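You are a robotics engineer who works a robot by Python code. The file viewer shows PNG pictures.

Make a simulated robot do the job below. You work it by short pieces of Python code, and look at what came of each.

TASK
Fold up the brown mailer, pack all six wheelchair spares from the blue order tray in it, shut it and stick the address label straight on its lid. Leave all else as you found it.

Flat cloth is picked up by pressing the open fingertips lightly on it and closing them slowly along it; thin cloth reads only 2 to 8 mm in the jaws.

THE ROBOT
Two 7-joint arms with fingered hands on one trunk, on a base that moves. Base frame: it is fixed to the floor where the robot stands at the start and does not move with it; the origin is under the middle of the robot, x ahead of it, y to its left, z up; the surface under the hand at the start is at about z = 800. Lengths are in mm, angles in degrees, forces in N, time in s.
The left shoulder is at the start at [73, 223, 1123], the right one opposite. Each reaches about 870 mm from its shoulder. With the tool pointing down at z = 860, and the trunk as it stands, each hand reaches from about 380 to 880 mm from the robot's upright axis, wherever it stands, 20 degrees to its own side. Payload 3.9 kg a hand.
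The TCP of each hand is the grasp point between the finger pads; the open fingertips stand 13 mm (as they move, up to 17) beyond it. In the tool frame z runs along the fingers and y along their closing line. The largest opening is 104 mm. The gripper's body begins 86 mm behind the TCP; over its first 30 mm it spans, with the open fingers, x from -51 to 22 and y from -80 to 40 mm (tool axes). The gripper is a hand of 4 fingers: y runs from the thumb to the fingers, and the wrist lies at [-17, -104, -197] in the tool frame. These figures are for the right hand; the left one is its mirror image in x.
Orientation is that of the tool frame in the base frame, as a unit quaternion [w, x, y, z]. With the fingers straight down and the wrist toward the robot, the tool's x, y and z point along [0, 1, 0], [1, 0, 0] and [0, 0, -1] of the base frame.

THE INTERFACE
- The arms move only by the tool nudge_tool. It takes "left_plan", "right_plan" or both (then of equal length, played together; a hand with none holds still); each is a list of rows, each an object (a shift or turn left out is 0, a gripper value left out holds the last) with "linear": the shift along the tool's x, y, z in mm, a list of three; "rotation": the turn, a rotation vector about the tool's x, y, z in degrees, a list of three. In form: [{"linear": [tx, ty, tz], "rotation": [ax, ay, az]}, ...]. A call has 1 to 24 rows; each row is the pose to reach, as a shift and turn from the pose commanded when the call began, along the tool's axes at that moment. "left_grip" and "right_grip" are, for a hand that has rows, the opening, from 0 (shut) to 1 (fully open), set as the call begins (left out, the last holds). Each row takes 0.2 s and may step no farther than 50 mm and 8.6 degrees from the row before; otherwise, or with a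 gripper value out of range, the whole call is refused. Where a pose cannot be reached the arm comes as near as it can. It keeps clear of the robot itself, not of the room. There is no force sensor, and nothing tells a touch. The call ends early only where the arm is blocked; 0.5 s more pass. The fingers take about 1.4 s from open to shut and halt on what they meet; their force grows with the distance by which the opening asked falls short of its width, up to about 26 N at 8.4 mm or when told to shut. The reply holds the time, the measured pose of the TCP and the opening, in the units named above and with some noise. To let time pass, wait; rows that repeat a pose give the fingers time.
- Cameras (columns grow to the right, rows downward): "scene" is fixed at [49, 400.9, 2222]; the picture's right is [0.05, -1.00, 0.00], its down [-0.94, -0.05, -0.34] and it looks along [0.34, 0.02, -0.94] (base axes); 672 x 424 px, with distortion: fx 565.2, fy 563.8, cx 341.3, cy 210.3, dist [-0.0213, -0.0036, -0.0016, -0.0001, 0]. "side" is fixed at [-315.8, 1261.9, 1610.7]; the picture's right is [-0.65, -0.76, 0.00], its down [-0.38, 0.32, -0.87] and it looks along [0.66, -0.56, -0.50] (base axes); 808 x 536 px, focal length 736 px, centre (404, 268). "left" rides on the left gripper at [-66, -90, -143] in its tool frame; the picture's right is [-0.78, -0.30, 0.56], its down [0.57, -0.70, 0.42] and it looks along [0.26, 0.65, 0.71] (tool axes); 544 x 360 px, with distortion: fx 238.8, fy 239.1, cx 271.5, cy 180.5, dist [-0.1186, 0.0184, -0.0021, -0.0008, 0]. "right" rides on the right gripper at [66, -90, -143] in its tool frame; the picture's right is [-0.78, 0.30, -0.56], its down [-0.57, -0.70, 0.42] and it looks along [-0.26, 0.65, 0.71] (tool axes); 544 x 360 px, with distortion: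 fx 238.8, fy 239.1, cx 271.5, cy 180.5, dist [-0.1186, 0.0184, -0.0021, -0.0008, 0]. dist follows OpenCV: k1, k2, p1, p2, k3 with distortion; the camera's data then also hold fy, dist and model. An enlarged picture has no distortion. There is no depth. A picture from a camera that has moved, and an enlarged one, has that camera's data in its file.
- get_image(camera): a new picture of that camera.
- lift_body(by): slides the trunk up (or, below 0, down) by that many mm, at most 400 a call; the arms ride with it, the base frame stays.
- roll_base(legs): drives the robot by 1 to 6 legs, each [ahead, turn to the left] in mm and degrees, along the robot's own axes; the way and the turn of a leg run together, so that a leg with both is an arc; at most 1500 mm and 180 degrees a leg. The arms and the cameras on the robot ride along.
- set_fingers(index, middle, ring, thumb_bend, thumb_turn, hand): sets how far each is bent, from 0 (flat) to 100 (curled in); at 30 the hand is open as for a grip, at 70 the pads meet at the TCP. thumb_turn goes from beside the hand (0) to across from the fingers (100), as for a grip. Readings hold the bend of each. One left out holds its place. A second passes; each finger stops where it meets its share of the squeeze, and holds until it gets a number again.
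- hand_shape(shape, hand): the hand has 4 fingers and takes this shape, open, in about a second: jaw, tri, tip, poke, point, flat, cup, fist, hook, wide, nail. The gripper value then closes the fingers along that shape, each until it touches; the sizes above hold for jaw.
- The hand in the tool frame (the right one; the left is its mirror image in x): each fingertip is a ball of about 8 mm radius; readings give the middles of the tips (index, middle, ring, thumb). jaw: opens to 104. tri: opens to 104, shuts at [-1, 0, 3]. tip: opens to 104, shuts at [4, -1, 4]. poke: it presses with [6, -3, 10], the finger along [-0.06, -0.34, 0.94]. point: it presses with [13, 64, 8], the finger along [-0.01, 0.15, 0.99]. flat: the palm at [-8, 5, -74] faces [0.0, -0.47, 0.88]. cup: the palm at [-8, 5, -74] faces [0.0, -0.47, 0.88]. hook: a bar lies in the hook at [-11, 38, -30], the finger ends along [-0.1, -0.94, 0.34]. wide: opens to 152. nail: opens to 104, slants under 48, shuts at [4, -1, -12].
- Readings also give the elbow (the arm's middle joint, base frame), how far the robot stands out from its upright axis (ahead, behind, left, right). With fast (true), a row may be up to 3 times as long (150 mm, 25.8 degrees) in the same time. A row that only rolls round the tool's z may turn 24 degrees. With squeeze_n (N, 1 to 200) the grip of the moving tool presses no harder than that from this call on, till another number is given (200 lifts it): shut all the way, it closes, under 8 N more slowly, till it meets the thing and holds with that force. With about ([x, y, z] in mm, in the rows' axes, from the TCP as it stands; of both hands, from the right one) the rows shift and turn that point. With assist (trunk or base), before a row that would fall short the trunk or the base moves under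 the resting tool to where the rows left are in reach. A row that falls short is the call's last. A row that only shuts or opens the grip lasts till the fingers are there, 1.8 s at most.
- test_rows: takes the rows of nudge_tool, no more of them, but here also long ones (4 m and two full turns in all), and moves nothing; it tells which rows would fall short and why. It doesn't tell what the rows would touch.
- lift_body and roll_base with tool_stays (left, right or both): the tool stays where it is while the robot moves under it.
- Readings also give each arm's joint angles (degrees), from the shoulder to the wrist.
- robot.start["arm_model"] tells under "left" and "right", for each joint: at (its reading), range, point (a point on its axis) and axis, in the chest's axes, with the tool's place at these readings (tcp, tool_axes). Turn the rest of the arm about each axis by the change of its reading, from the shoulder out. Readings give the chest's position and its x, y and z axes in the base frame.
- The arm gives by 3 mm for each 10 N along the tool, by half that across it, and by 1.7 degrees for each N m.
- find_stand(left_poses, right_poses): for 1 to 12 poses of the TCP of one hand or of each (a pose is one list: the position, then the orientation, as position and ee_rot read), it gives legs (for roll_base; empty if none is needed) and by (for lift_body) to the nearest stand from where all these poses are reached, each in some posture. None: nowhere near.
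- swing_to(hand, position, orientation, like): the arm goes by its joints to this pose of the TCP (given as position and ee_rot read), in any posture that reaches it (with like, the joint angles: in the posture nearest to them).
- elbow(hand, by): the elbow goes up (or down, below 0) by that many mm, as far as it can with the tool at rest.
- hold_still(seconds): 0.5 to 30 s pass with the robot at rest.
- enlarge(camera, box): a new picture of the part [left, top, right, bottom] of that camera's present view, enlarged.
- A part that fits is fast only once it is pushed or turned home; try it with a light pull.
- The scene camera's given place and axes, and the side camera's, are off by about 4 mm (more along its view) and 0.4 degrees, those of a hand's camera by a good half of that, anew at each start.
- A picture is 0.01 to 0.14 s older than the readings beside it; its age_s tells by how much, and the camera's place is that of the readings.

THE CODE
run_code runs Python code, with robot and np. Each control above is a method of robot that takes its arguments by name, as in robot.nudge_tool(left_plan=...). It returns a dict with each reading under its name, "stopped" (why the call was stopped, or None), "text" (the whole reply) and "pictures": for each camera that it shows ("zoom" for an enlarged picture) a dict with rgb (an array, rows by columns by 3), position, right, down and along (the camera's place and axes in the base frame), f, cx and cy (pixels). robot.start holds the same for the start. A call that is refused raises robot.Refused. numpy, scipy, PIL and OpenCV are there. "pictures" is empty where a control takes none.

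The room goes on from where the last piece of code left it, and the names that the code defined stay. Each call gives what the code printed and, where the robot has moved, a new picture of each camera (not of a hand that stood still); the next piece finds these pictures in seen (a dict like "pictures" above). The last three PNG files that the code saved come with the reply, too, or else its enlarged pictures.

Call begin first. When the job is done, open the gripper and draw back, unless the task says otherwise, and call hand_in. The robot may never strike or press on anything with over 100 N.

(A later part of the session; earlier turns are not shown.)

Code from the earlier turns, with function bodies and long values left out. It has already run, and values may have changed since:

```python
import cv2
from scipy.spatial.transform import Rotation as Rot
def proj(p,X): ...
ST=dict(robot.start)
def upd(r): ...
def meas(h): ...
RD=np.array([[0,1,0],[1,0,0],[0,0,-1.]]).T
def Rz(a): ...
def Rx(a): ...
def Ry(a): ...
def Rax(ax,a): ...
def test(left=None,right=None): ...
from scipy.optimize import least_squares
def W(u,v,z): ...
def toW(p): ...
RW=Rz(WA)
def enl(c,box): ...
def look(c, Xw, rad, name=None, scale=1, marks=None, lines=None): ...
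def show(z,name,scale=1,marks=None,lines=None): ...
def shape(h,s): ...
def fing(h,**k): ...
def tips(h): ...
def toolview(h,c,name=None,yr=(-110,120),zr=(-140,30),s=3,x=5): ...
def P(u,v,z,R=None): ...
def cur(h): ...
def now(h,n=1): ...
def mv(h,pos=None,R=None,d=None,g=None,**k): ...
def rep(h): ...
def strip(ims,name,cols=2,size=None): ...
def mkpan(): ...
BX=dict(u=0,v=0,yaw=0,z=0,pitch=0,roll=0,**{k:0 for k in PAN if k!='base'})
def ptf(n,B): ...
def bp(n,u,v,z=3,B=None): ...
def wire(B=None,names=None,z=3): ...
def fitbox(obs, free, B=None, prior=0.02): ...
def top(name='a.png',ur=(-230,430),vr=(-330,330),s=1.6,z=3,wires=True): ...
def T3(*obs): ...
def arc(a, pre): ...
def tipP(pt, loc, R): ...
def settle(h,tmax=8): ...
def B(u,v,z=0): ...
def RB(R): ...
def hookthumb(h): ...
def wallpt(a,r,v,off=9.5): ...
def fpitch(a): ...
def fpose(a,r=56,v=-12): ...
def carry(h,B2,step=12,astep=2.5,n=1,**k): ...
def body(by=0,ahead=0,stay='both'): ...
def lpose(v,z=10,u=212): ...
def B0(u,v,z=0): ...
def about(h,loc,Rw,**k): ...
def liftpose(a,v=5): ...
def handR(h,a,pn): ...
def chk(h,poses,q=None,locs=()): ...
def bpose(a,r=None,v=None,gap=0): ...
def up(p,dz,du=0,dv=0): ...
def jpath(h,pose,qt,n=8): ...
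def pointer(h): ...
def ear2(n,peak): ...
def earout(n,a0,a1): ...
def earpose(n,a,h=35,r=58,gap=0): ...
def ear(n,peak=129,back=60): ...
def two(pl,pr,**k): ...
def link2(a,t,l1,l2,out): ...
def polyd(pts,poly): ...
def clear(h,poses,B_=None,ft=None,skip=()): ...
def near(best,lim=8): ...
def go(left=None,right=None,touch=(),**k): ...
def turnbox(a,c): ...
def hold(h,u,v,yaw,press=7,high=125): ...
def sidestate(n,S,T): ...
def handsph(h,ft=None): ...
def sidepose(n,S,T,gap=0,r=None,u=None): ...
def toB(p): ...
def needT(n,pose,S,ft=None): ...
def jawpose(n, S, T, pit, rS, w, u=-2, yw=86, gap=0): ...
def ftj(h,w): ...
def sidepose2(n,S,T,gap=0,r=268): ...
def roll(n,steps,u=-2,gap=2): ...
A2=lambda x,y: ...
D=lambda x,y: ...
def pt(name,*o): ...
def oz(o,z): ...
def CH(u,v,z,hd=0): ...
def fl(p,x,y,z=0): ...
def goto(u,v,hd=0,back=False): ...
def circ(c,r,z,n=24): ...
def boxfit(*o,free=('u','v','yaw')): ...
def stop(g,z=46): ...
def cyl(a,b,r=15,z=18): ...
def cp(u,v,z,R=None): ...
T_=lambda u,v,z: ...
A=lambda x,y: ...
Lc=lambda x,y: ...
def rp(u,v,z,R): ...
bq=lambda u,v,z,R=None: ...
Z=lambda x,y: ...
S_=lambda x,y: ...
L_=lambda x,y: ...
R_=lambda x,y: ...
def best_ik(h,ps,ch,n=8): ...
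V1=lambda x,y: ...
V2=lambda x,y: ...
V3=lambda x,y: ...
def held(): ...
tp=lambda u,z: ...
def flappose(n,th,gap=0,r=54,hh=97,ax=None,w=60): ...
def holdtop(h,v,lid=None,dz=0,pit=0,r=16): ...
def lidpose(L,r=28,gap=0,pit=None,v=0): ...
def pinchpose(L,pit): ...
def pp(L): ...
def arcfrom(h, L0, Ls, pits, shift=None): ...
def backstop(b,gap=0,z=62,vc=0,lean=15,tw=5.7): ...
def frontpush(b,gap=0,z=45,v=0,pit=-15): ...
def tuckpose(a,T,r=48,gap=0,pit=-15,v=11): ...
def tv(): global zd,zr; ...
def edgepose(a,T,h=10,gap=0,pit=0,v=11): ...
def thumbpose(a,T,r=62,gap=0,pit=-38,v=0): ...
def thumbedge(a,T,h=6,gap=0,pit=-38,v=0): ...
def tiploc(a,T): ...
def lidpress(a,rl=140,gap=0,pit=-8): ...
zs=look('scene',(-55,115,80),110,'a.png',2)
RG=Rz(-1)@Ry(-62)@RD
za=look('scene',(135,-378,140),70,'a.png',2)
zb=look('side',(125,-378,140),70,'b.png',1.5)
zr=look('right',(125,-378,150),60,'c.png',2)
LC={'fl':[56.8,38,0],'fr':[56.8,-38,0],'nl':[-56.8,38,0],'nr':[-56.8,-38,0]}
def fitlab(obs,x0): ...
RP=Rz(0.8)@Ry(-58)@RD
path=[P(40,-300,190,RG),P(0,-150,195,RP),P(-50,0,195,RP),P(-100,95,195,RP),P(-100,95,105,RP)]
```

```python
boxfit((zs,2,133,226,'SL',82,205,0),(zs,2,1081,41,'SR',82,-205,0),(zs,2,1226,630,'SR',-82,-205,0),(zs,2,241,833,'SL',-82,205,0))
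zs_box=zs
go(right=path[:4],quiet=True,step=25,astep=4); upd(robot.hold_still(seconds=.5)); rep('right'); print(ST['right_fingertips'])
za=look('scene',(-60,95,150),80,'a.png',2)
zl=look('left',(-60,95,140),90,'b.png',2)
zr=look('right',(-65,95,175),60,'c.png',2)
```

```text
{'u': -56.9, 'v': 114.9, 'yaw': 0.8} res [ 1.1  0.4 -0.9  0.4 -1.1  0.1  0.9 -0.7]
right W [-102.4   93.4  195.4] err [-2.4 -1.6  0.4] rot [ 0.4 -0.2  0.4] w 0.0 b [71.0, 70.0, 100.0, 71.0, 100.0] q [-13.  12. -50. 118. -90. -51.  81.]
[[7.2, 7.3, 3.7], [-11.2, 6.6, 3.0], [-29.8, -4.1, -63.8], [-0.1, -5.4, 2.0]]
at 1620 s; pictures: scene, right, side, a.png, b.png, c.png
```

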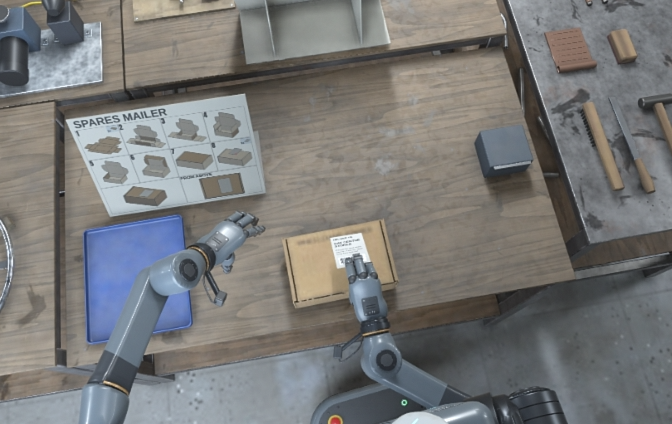

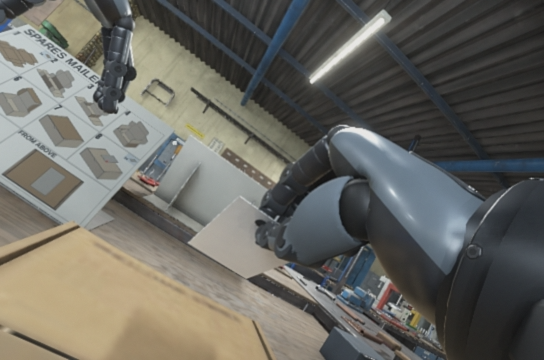

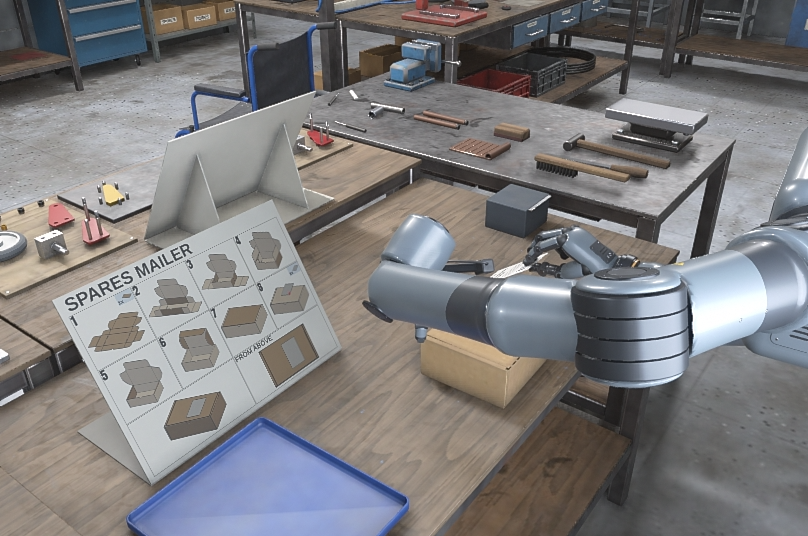

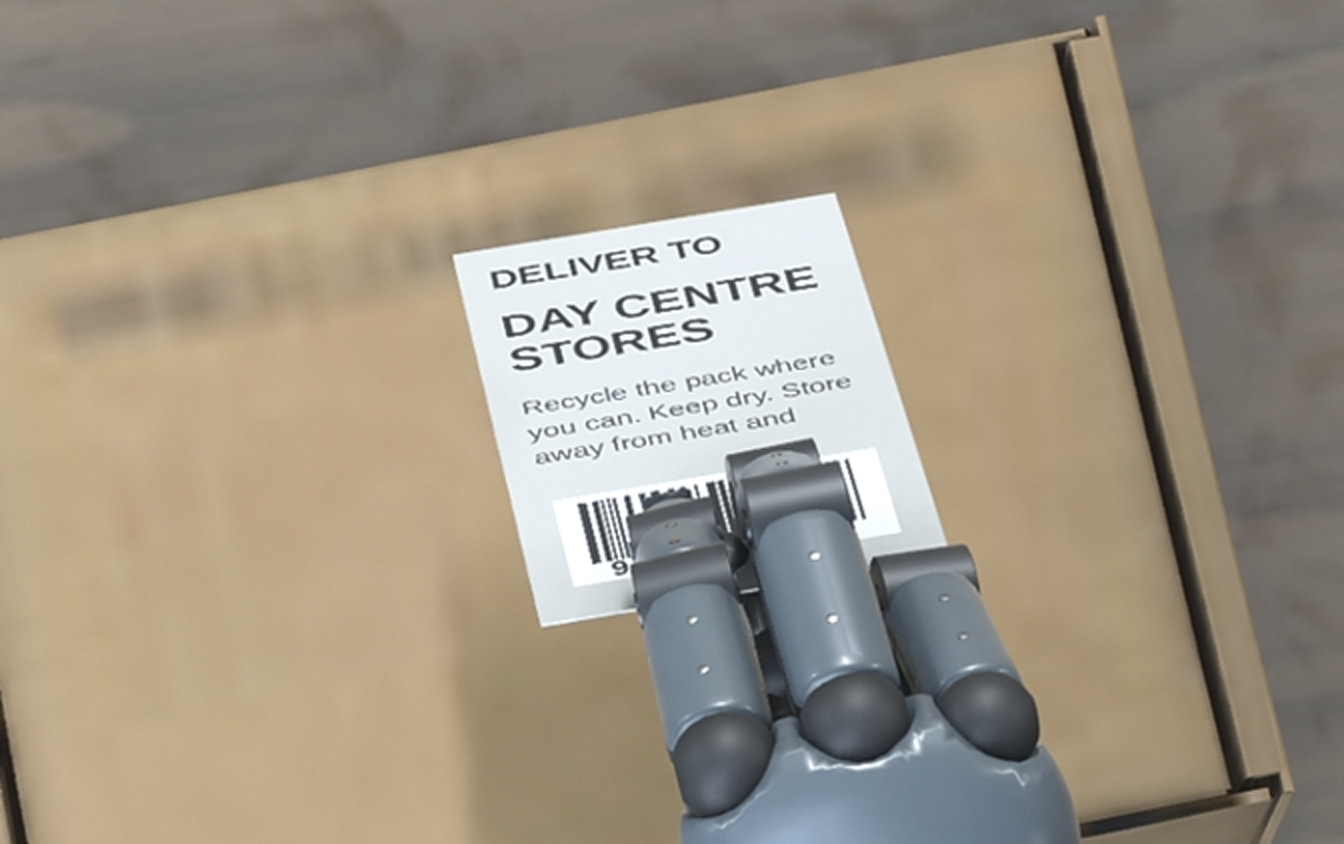

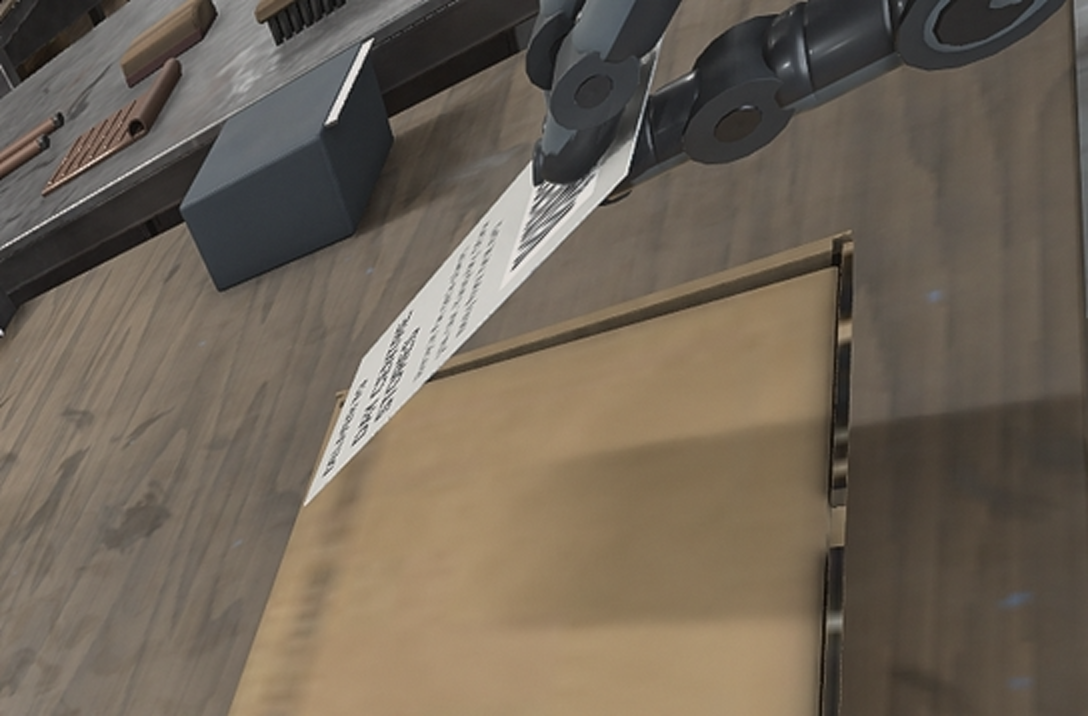

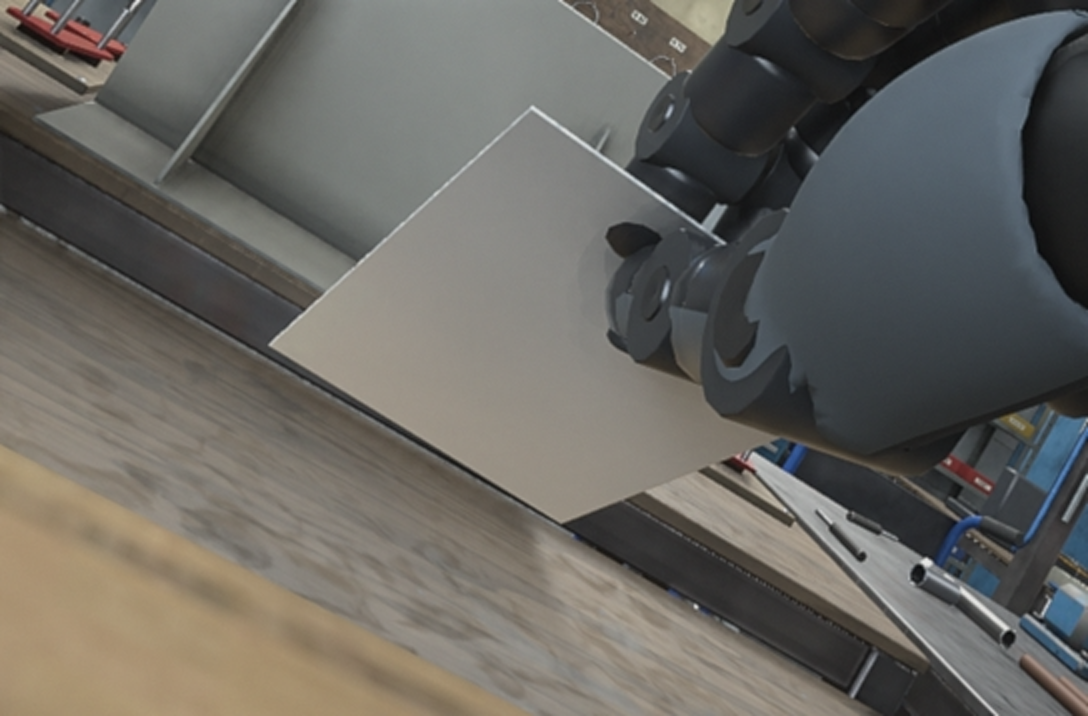

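```python
x,LOC=fitlab([(za,2,453,254,'fl'),(za,2,836,193,'fr'),(za,2,541,627,'nl'),(zl,2,305,505,'fl'),(zl,2,628,176,'nl'),(zl,2,362,359,'fr'),(zr,2,532,107,'nl'),(zr,2,269,344,'fl'),(zr,2,561,523,'fr')],[-60,95,170,0,35,0])
pt('box BR',(za,2,1103,16),(zl,2,339,391)); pt('box FR',(za,2,1293,790),(zl,2,851,231))
print(bp('SR',82,-205,0),bp('SR',-82,-205,0))
def labpose(tilt,h,du=0,dv=0,yaw=0):
    # far edge h above the lid on its target line, label tilted by tilt
    R=Rz(BX['yaw']+yaw)@Ry(tilt); e=np.array(B(56+du,-19.7+dv,82+h)); c=e-R@np.array([56.8,0,0])
    Rh=R@LOC[1].T; return P(*(c-Rh@LOC[0]),Rh)
for t in (30,32):
    p=labpose(t,20); print(toW(p[0]),np.degrees(Rot.from_matrix((RW.T@p[1])@RD.T).as_euler('ZYX')))
```

```text
label [-61.9  92.3 169.2   0.2  35.4   1.7] res [-0.9 -0.3 -0.8 -0.6 -1.1 -0.5 -0.7  0.2  0.3 -1.4  0.4 -0.3 -1.   1.2  0.1  1.   0.5  0.5]
 in tool {'fl': array([ 34.9,  -3.3, 105.6]), 'fr': array([-41.1,  -5.8, 104.1]), 'nl': array([36.8,  3.9, -7.7]), 'nr': array([-39.1,   1.4,  -9.2])}
box BR [ 26.3 -12.6  82.4] [0.1 0.1]
box FR [-137.8  -15.2   80.6] [0.4 0.4]
[ 27.  -11.9  80. ] [-137.   -14.2   80. ]
[-92.6  95.9 152.6] [  5.  -63.6  -2.6]
[-90.8  96.  155.8] [  4.7 -61.6  -2.3]
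at 1620 s; pictures: none, as the robot has not moved
```

```python
err=toW(meas('right')[0])-cur('right')[0]
pa=up(labpose(33,10),-err[2],-err[0],-err[1]); pb=up(labpose(33,0),-err[2],-err[0],-err[1])
Rh=RW.T@pb[1]; pin=toW(pb[0])+Rh@np.array([0,0.5,3]); e=np.array(B(56,-19.7,82))-err; ax=Rz(BX['yaw'])@np.array([0,1,0.])
arc=[tipP(e+Rax(ax,-d)@(pin-e),[0,0.5,3],Rax(ax,d*0.15)@Rh) for d in (4,8,12,16,19.5)]
print([toW(p[0]).round(1) for p in [pb]+arc]); print({k:v[:2] for k,v in clear('right',[arc[-1]]).items() if v[0]<20})
go(right=[pa],quiet=True,step=14); go(right=[pb]+arc,quiet=True,step=8); rep('right')
za=look('scene',(-57,105,90),100,'a.png',2)
zl=look('left',(-65,95,95),70,'b.png',2)
zr=look('right',(-65,95,95),50,'c.png',2)
```

```text
[array([-87.4,  97.6, 137. ]), array([-91. ,  97.5, 130.8]), array([-94.1,  97.5, 124.5]), array([-96.8,  97.5, 117.9]), array([-99. ,  97.4, 111.2]), array([-100.6,   97.4,  105.2])]
{'F': (14.6, 'thumb'), 'lid': (11.2, 'thumbtip'), 'T': (15.1, 'thumb')}
right W [-102.5   97.4  104.3] err [-2.   0.  -0.9] rot [ 0.2 -0.2  0.4] w 0.0 b [71.0, 71.0, 100.0, 70.0, 100.0] q [-11.  18. -51. 105. -97. -52.  99.]
at 1624 s; pictures: scene, right, side, a.png, b.png, c.png
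```

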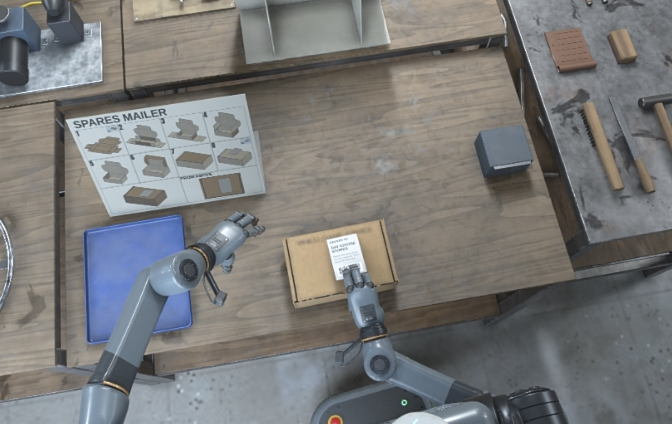

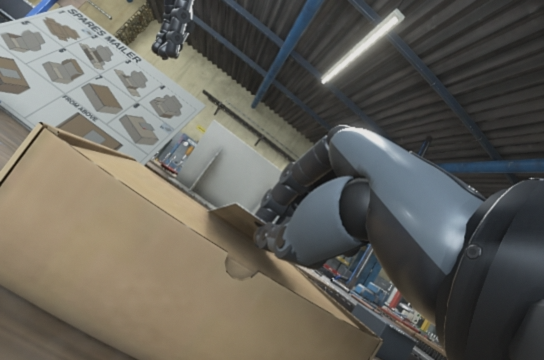

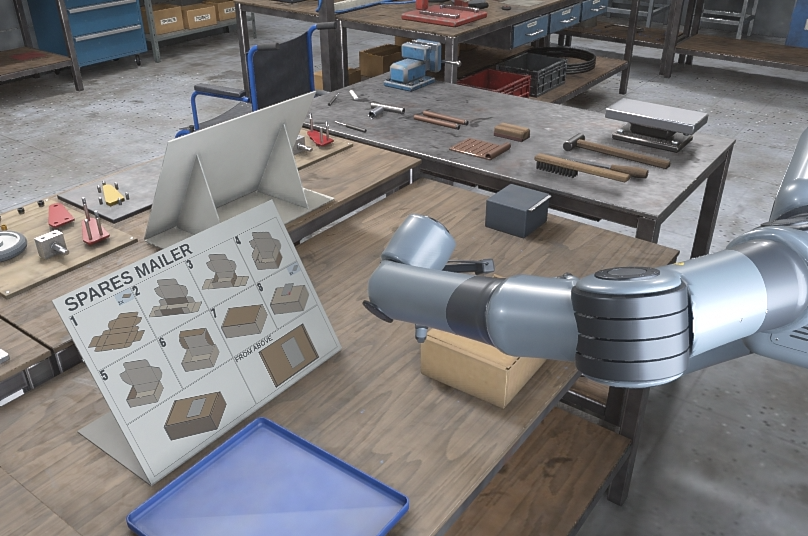

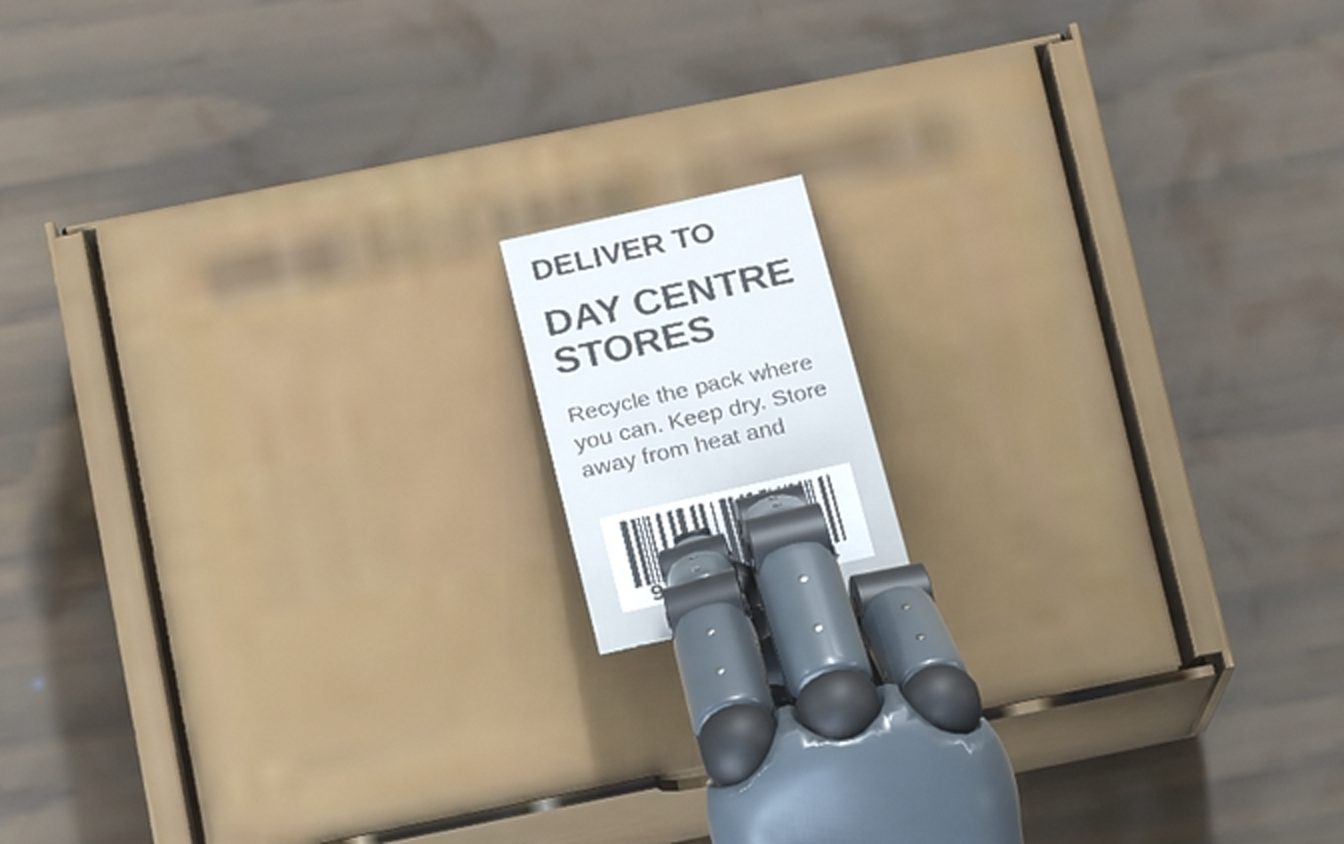

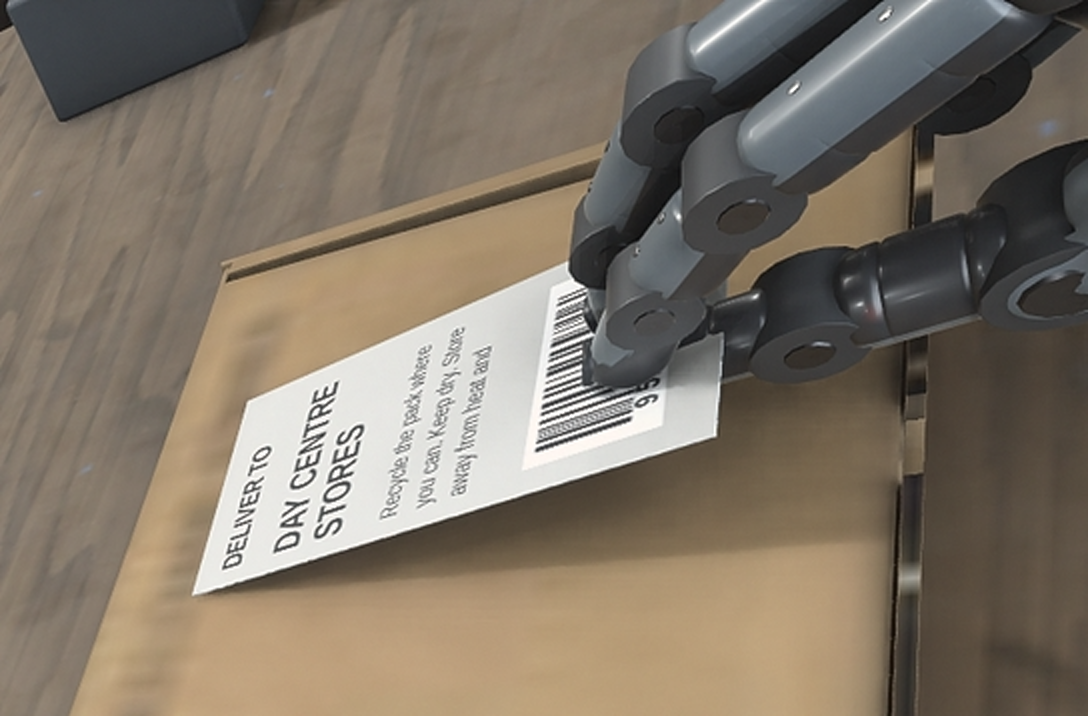

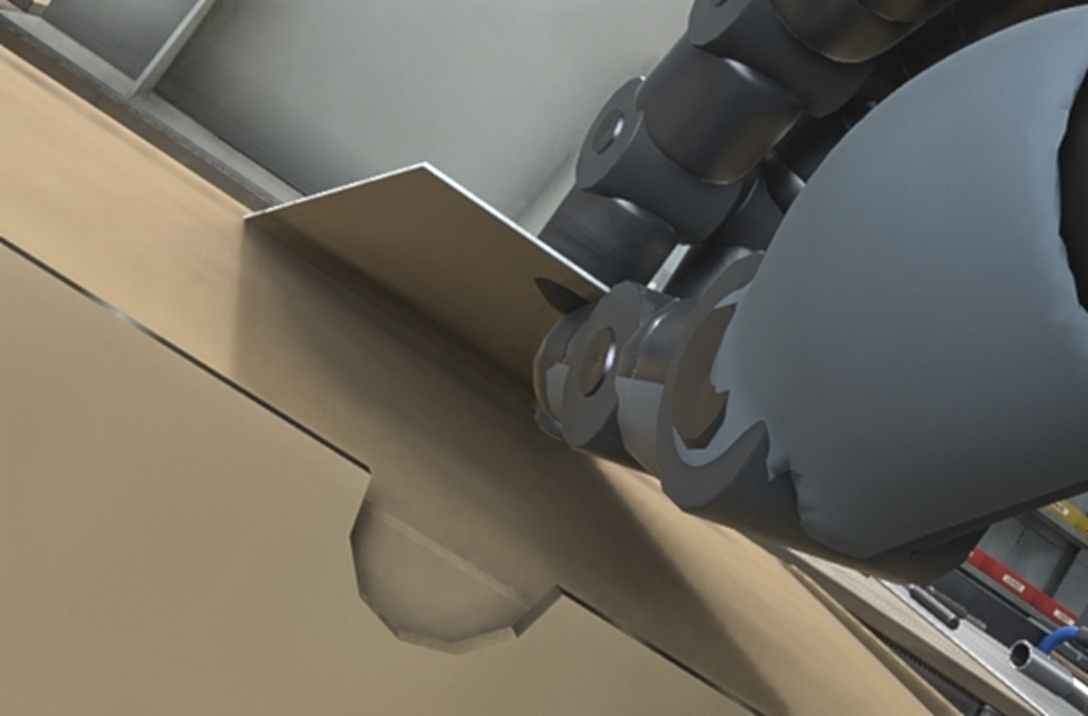

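```python
boxfit((za,2,46,223,'SL',82,205,0),(za,2,1075,23,'SR',82,-205,0),(za,2,1234,667,'SR',-82,-205,0))
x,LOC=fitlab([(za,2,499,241,'fl'),(za,2,802,175,'fr'),(za,2,599,655,'nl'),(zl,2,192,595,'fl'),(zl,2,717,436,'nl'),(zl,2,246,401,'fr'),(zr,2,425,163,'nl'),(zr,2,244,216,'fl')],[-57,95,95,0,13,0])
R=Rz(x[3])@Ry(x[4])@Rx(x[5]); print({k:toB(x[:3]+R@np.array(v,float)).round(1) for k,v in LC.items()})
print([toB(oz((za,2,*p),82)).round(1) for p in ((499,241),(802,175),(96,226),(1036,44))])
```

```text
{'u': -56.8, 'v': 114.6, 'yaw': 0.7} res [ 1.5  0.4 -0.3  0.6 -1.1 -0.8]
label [-55.3  97.3  93.8   2.2  12.5  -0.4] res [-0.2 -0.2 -0.2 -0.8 -0.1 -0.5  0.2  0.7  0.3  0.1  0.6 -0.   0.   0.   0.7 -0.1]
 in tool {'fl': array([34.7, 35.7, 99.4]), 'fr': array([-41.3,  34.7,  98.7]), 'nl': array([36.2, -2.4, -7.6]), 'nr': array([-39.8,  -3.4,  -8.3])}
{'fl': array([55.7, 22.1, 81.3]), 'fr': array([ 57.8, -53.9,  81.9]), 'nl': array([-55.2,  19.2, 105.8]), 'nr': array([-53.1, -56.8, 106.4])}
[array([55.3, 22. , 82. ]), array([ 56.9, -53.9,  82. ]), array([ 78.8, 117.5,  82. ]), array([  78.4, -117.5,   82. ])]
at 1624 s; pictures: none, as the robot has not moved
```

```python
p0,R0=cur('right'); mv('right',p0+np.array([0,-1.2,-1.5]),Rz(-1.3)@R0,touch='all'); rep('right')
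za=look('scene',(-57,105,90),100,'a.png',2)
def labfind(z,zf=82,zn=82):
    im=z['rgb'].astype(int); m=((im.min(2)>150)&(im[...,2]>im[...,0]-8)).astype(np.uint8)
    m=cv2.morphologyEx(m,cv2.MORPH_CLOSE,np.ones((5,5),np.uint8)); n,lab,st,_=cv2.connectedComponentsWithStats(m); i=1+st[1:,4].argmax()
    c=max(cv2.findContours((lab==i).astype(np.uint8),cv2.RETR_EXTERNAL,cv2.CHAIN_APPROX_NONE)[0],key=len)[:,0]
    Bp=np.array([toB(oz((z,1,float(a),float(b)),zf)) for a,b in c[::2]])
    far=Bp[(Bp[:,0]>Bp[:,0].max()-6)]; v0,v1=np.percentile(far[:,1],[0,100]); far=far[(far[:,1]>v0+6)&(far[:,1]<v1-6)]
    k=np.polyfit(far[:,1],far[:,0],1); vc=(v0+v1)/2
    print('far edge u %.1f, centre v %.1f, width %.1f, yaw %.2f'%(np.polyval(k,vc),vc,v1-v0,-np.degrees(np.arctan(k[0]))))
    return Bp
_=labfind(za)
```

```text
right W [-103.4   96.3  101.8] err [-2.9  0.1 -1.9] rot [ 0.3 -0.2  0.4] w 0.0 b [71.0, 70.0, 100.0, 70.0, 100.0] q [-11.  17. -51. 105. -97. -53.  99.]
far edge u 55.7, centre v -16.4, width 75.3, yaw 1.86
at 1624 s; pictures: scene, side, a.png
```

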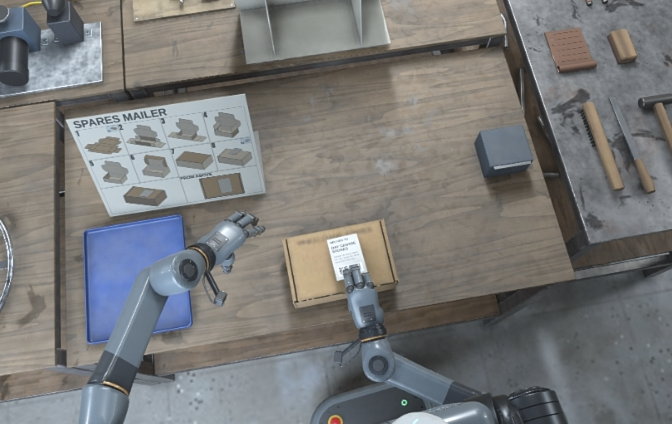

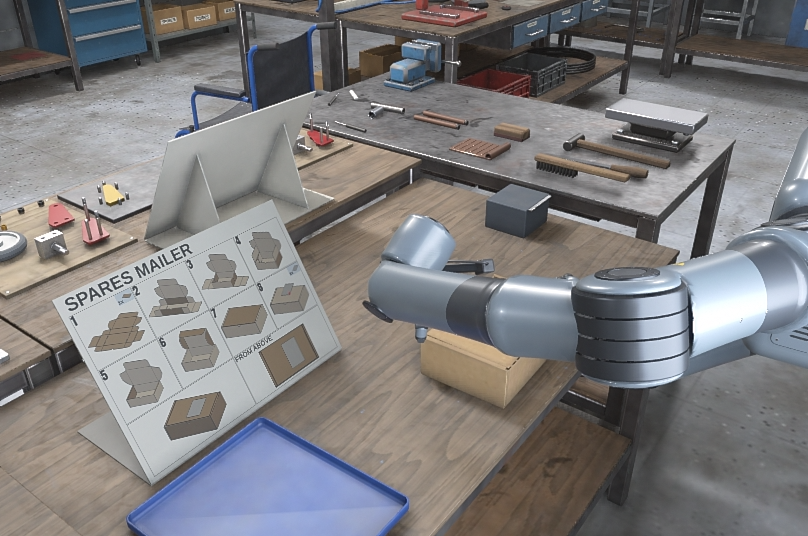

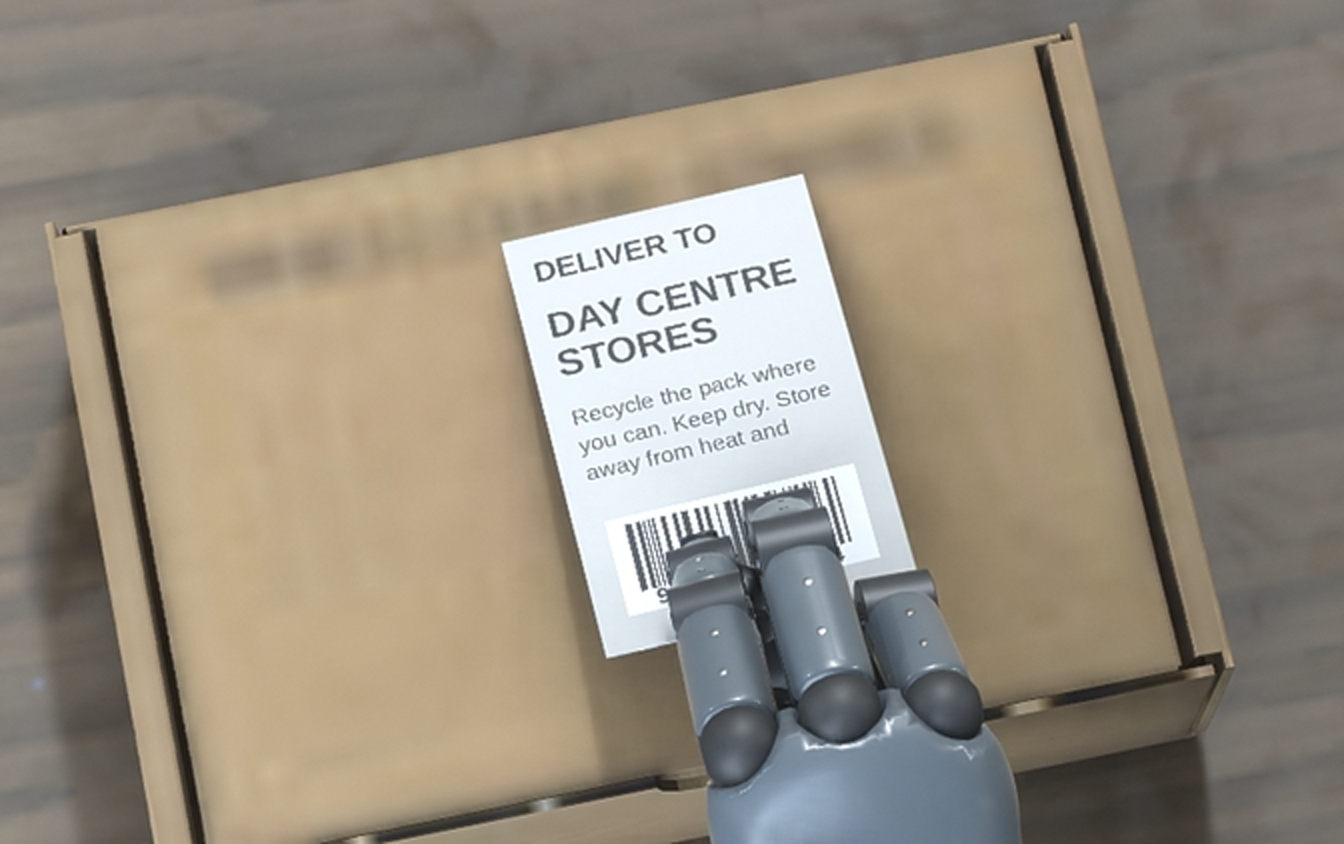

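```python
mv('right',d=[0,3.4,0],touch='all'); rep('right')
za=look('scene',(-57,105,90),100,'a.png',2); _=labfind(za)
print([toB(oz((za,2,*p),82)).round(1) for p in ((96,226),(1036,44))])
```

```text
right W [-102.6   99.1  103.3] err [-2.1 -0.5 -0.4] rot [ 0.3 -0.2  0.4] w 0.5 b [71.0, 71.0, 100.0, 70.0, 100.0] q [-11.  16. -51. 104. -98. -54.  99.]
far edge u 56.2, centre v -16.1, width 75.5, yaw 0.12
[array([ 78.8, 117.5,  82. ]), array([  78.4, -117.5,   82. ])]
at 1625 s; pictures: scene, right, side, a.png
```

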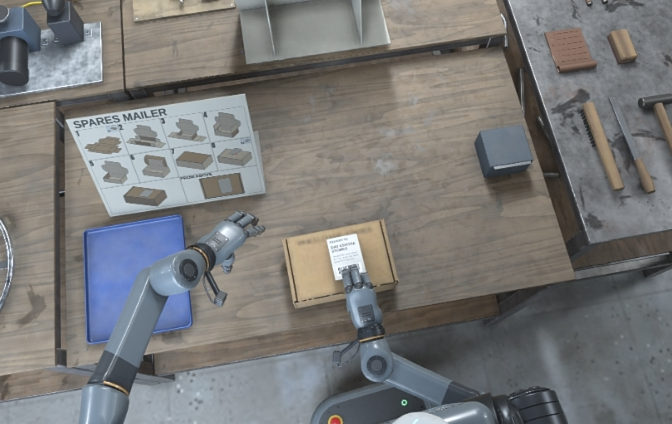

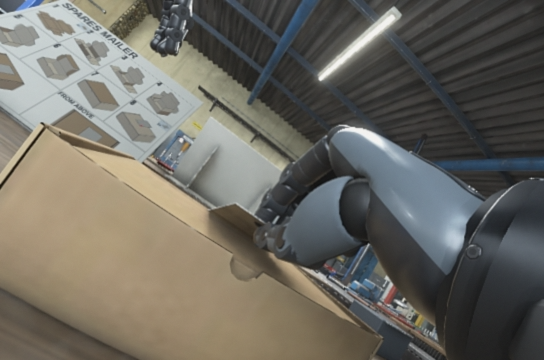

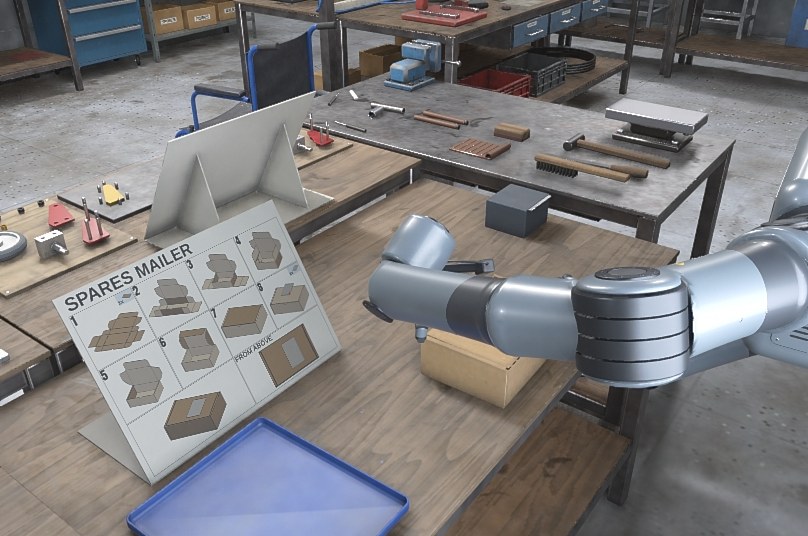

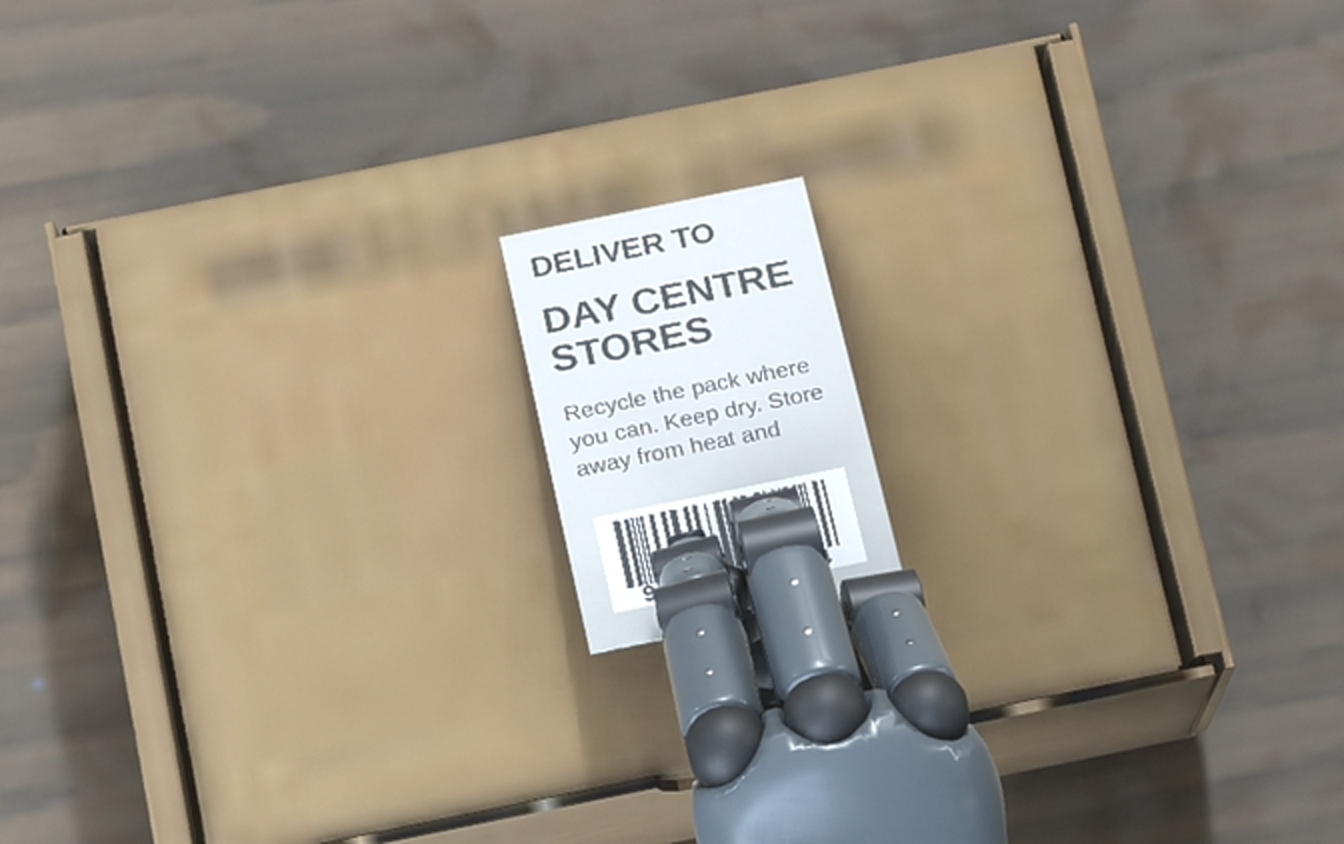

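```python
mv('right',d=[0,0,2],g=0.07,touch='all'); settle('right',2); print(ST['right_fingertips'],tips('right')[3])
za=look('scene',(-57,105,90),100,'a.png',2); _=labfind(za)
mv('right',d=[-5,0,0],touch='all')
za=look('scene',(-57,105,90),100,'b.png',2); _=labfind(za)
zl=look('left',(-65,95,95),70,'c.png',2)
```

```text
[[8.0, 10.6, 4.3], [-10.8, 11.0, 3.2], [-30.5, -7.3, -54.1], [-0.4, -11.7, 3.3]] [-104.    97.6   93.3]
far edge u 57.1, centre v -16.5, width 75.6, yaw 0.11
far edge u 57.1, centre v -16.5, width 75.6, yaw 0.16
at 1627 s; pictures: scene, right, side, a.png, b.png, c.png
```

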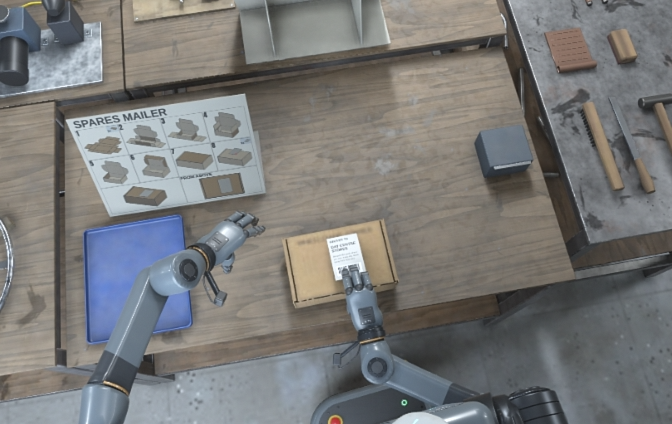

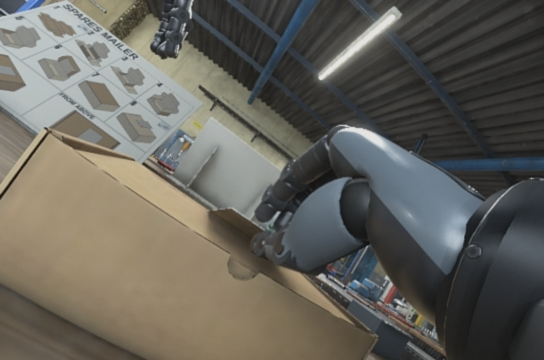

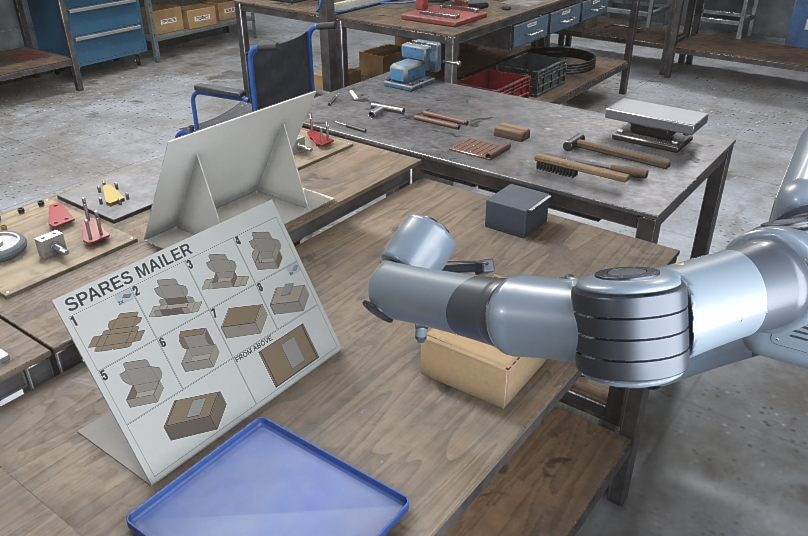

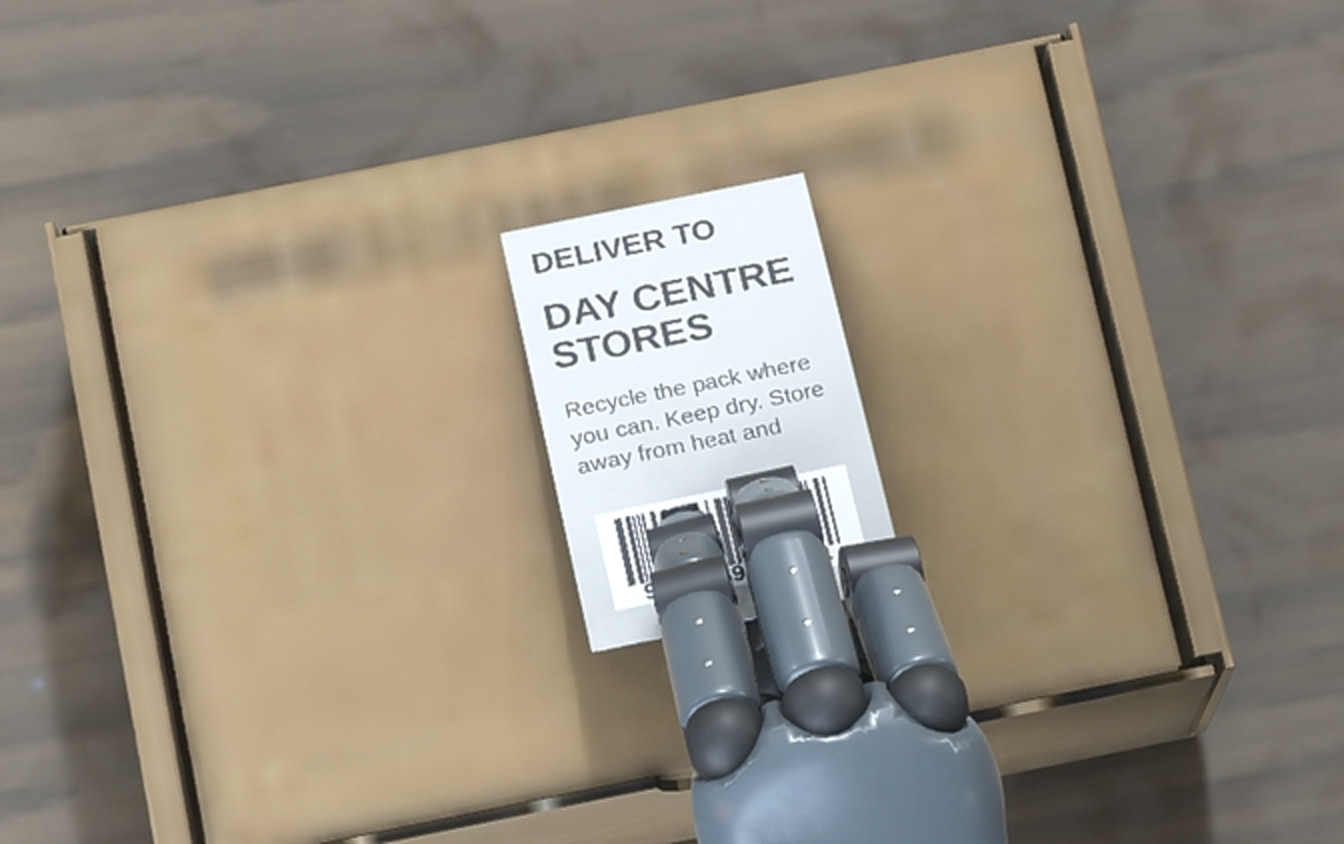

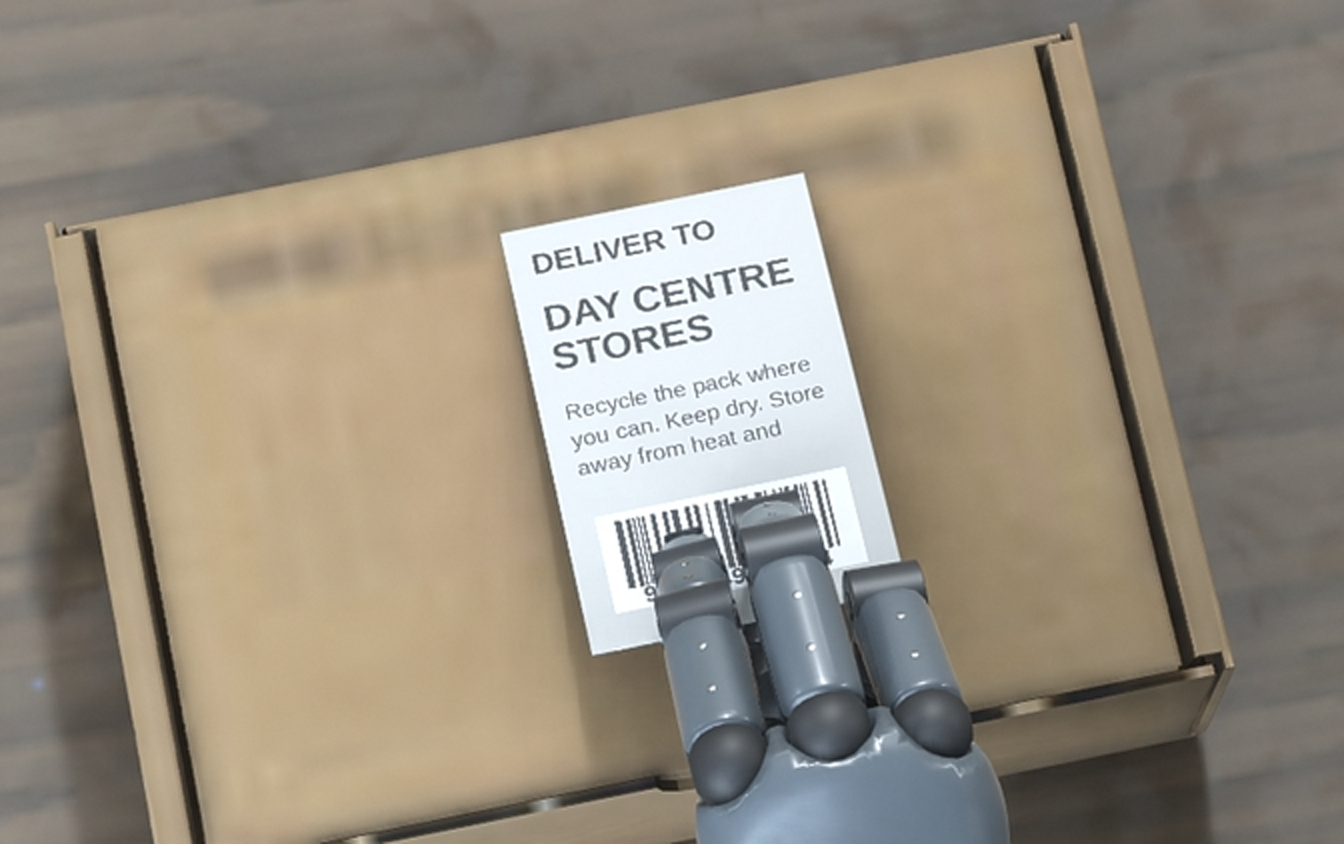

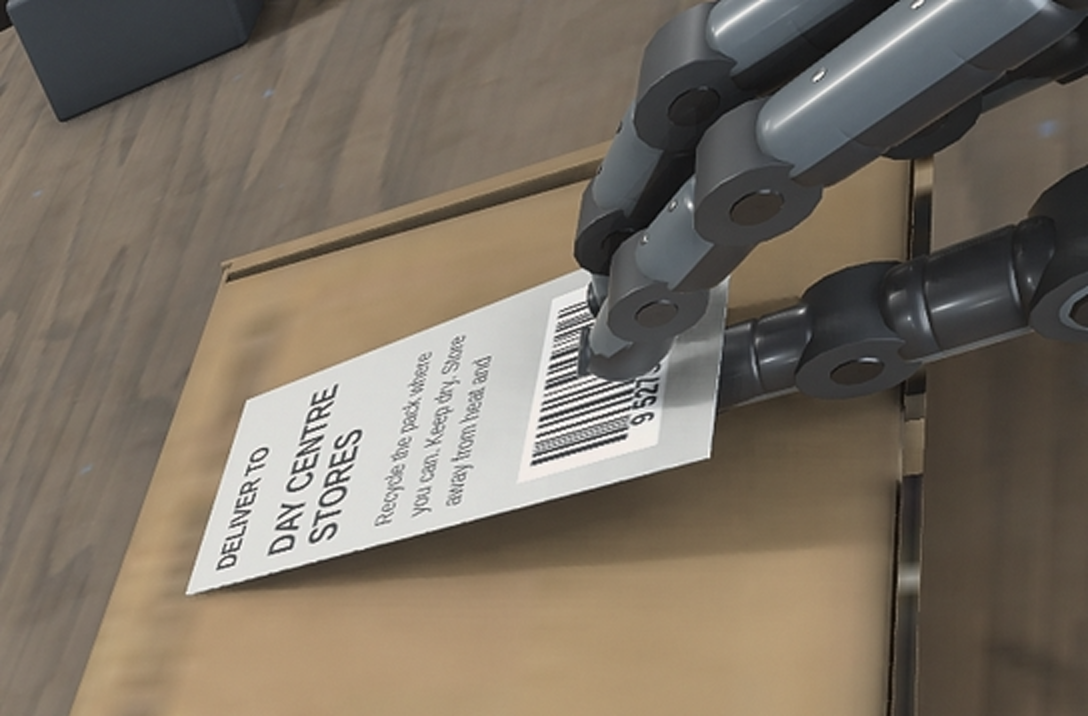

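```python
mv('right',d=[-22,0,1],touch='all',step=4); mv('right',d=[-25,0,25],touch='all'); upd(robot.hold_still(seconds=.5))
za=look('scene',(-57,105,85),100,'a.png',2); Bp=labfind(za,81.3)
(c,wh,ang)=cv2.minAreaRect(Bp[:,:2].astype(np.float32)); print(c,wh,ang)
zl=look('left',(-65,95,85),70,'c.png',2)
```

```text
far edge u 58.9, centre v -16.7, width 75.5, yaw 0.05
(2.1164932250976562, -16.777374267578125) (114.24565887451172, 75.51380920410156) 0.13926982879638672
at 1630 s; pictures: scene, right, side, a.png, c.png
```

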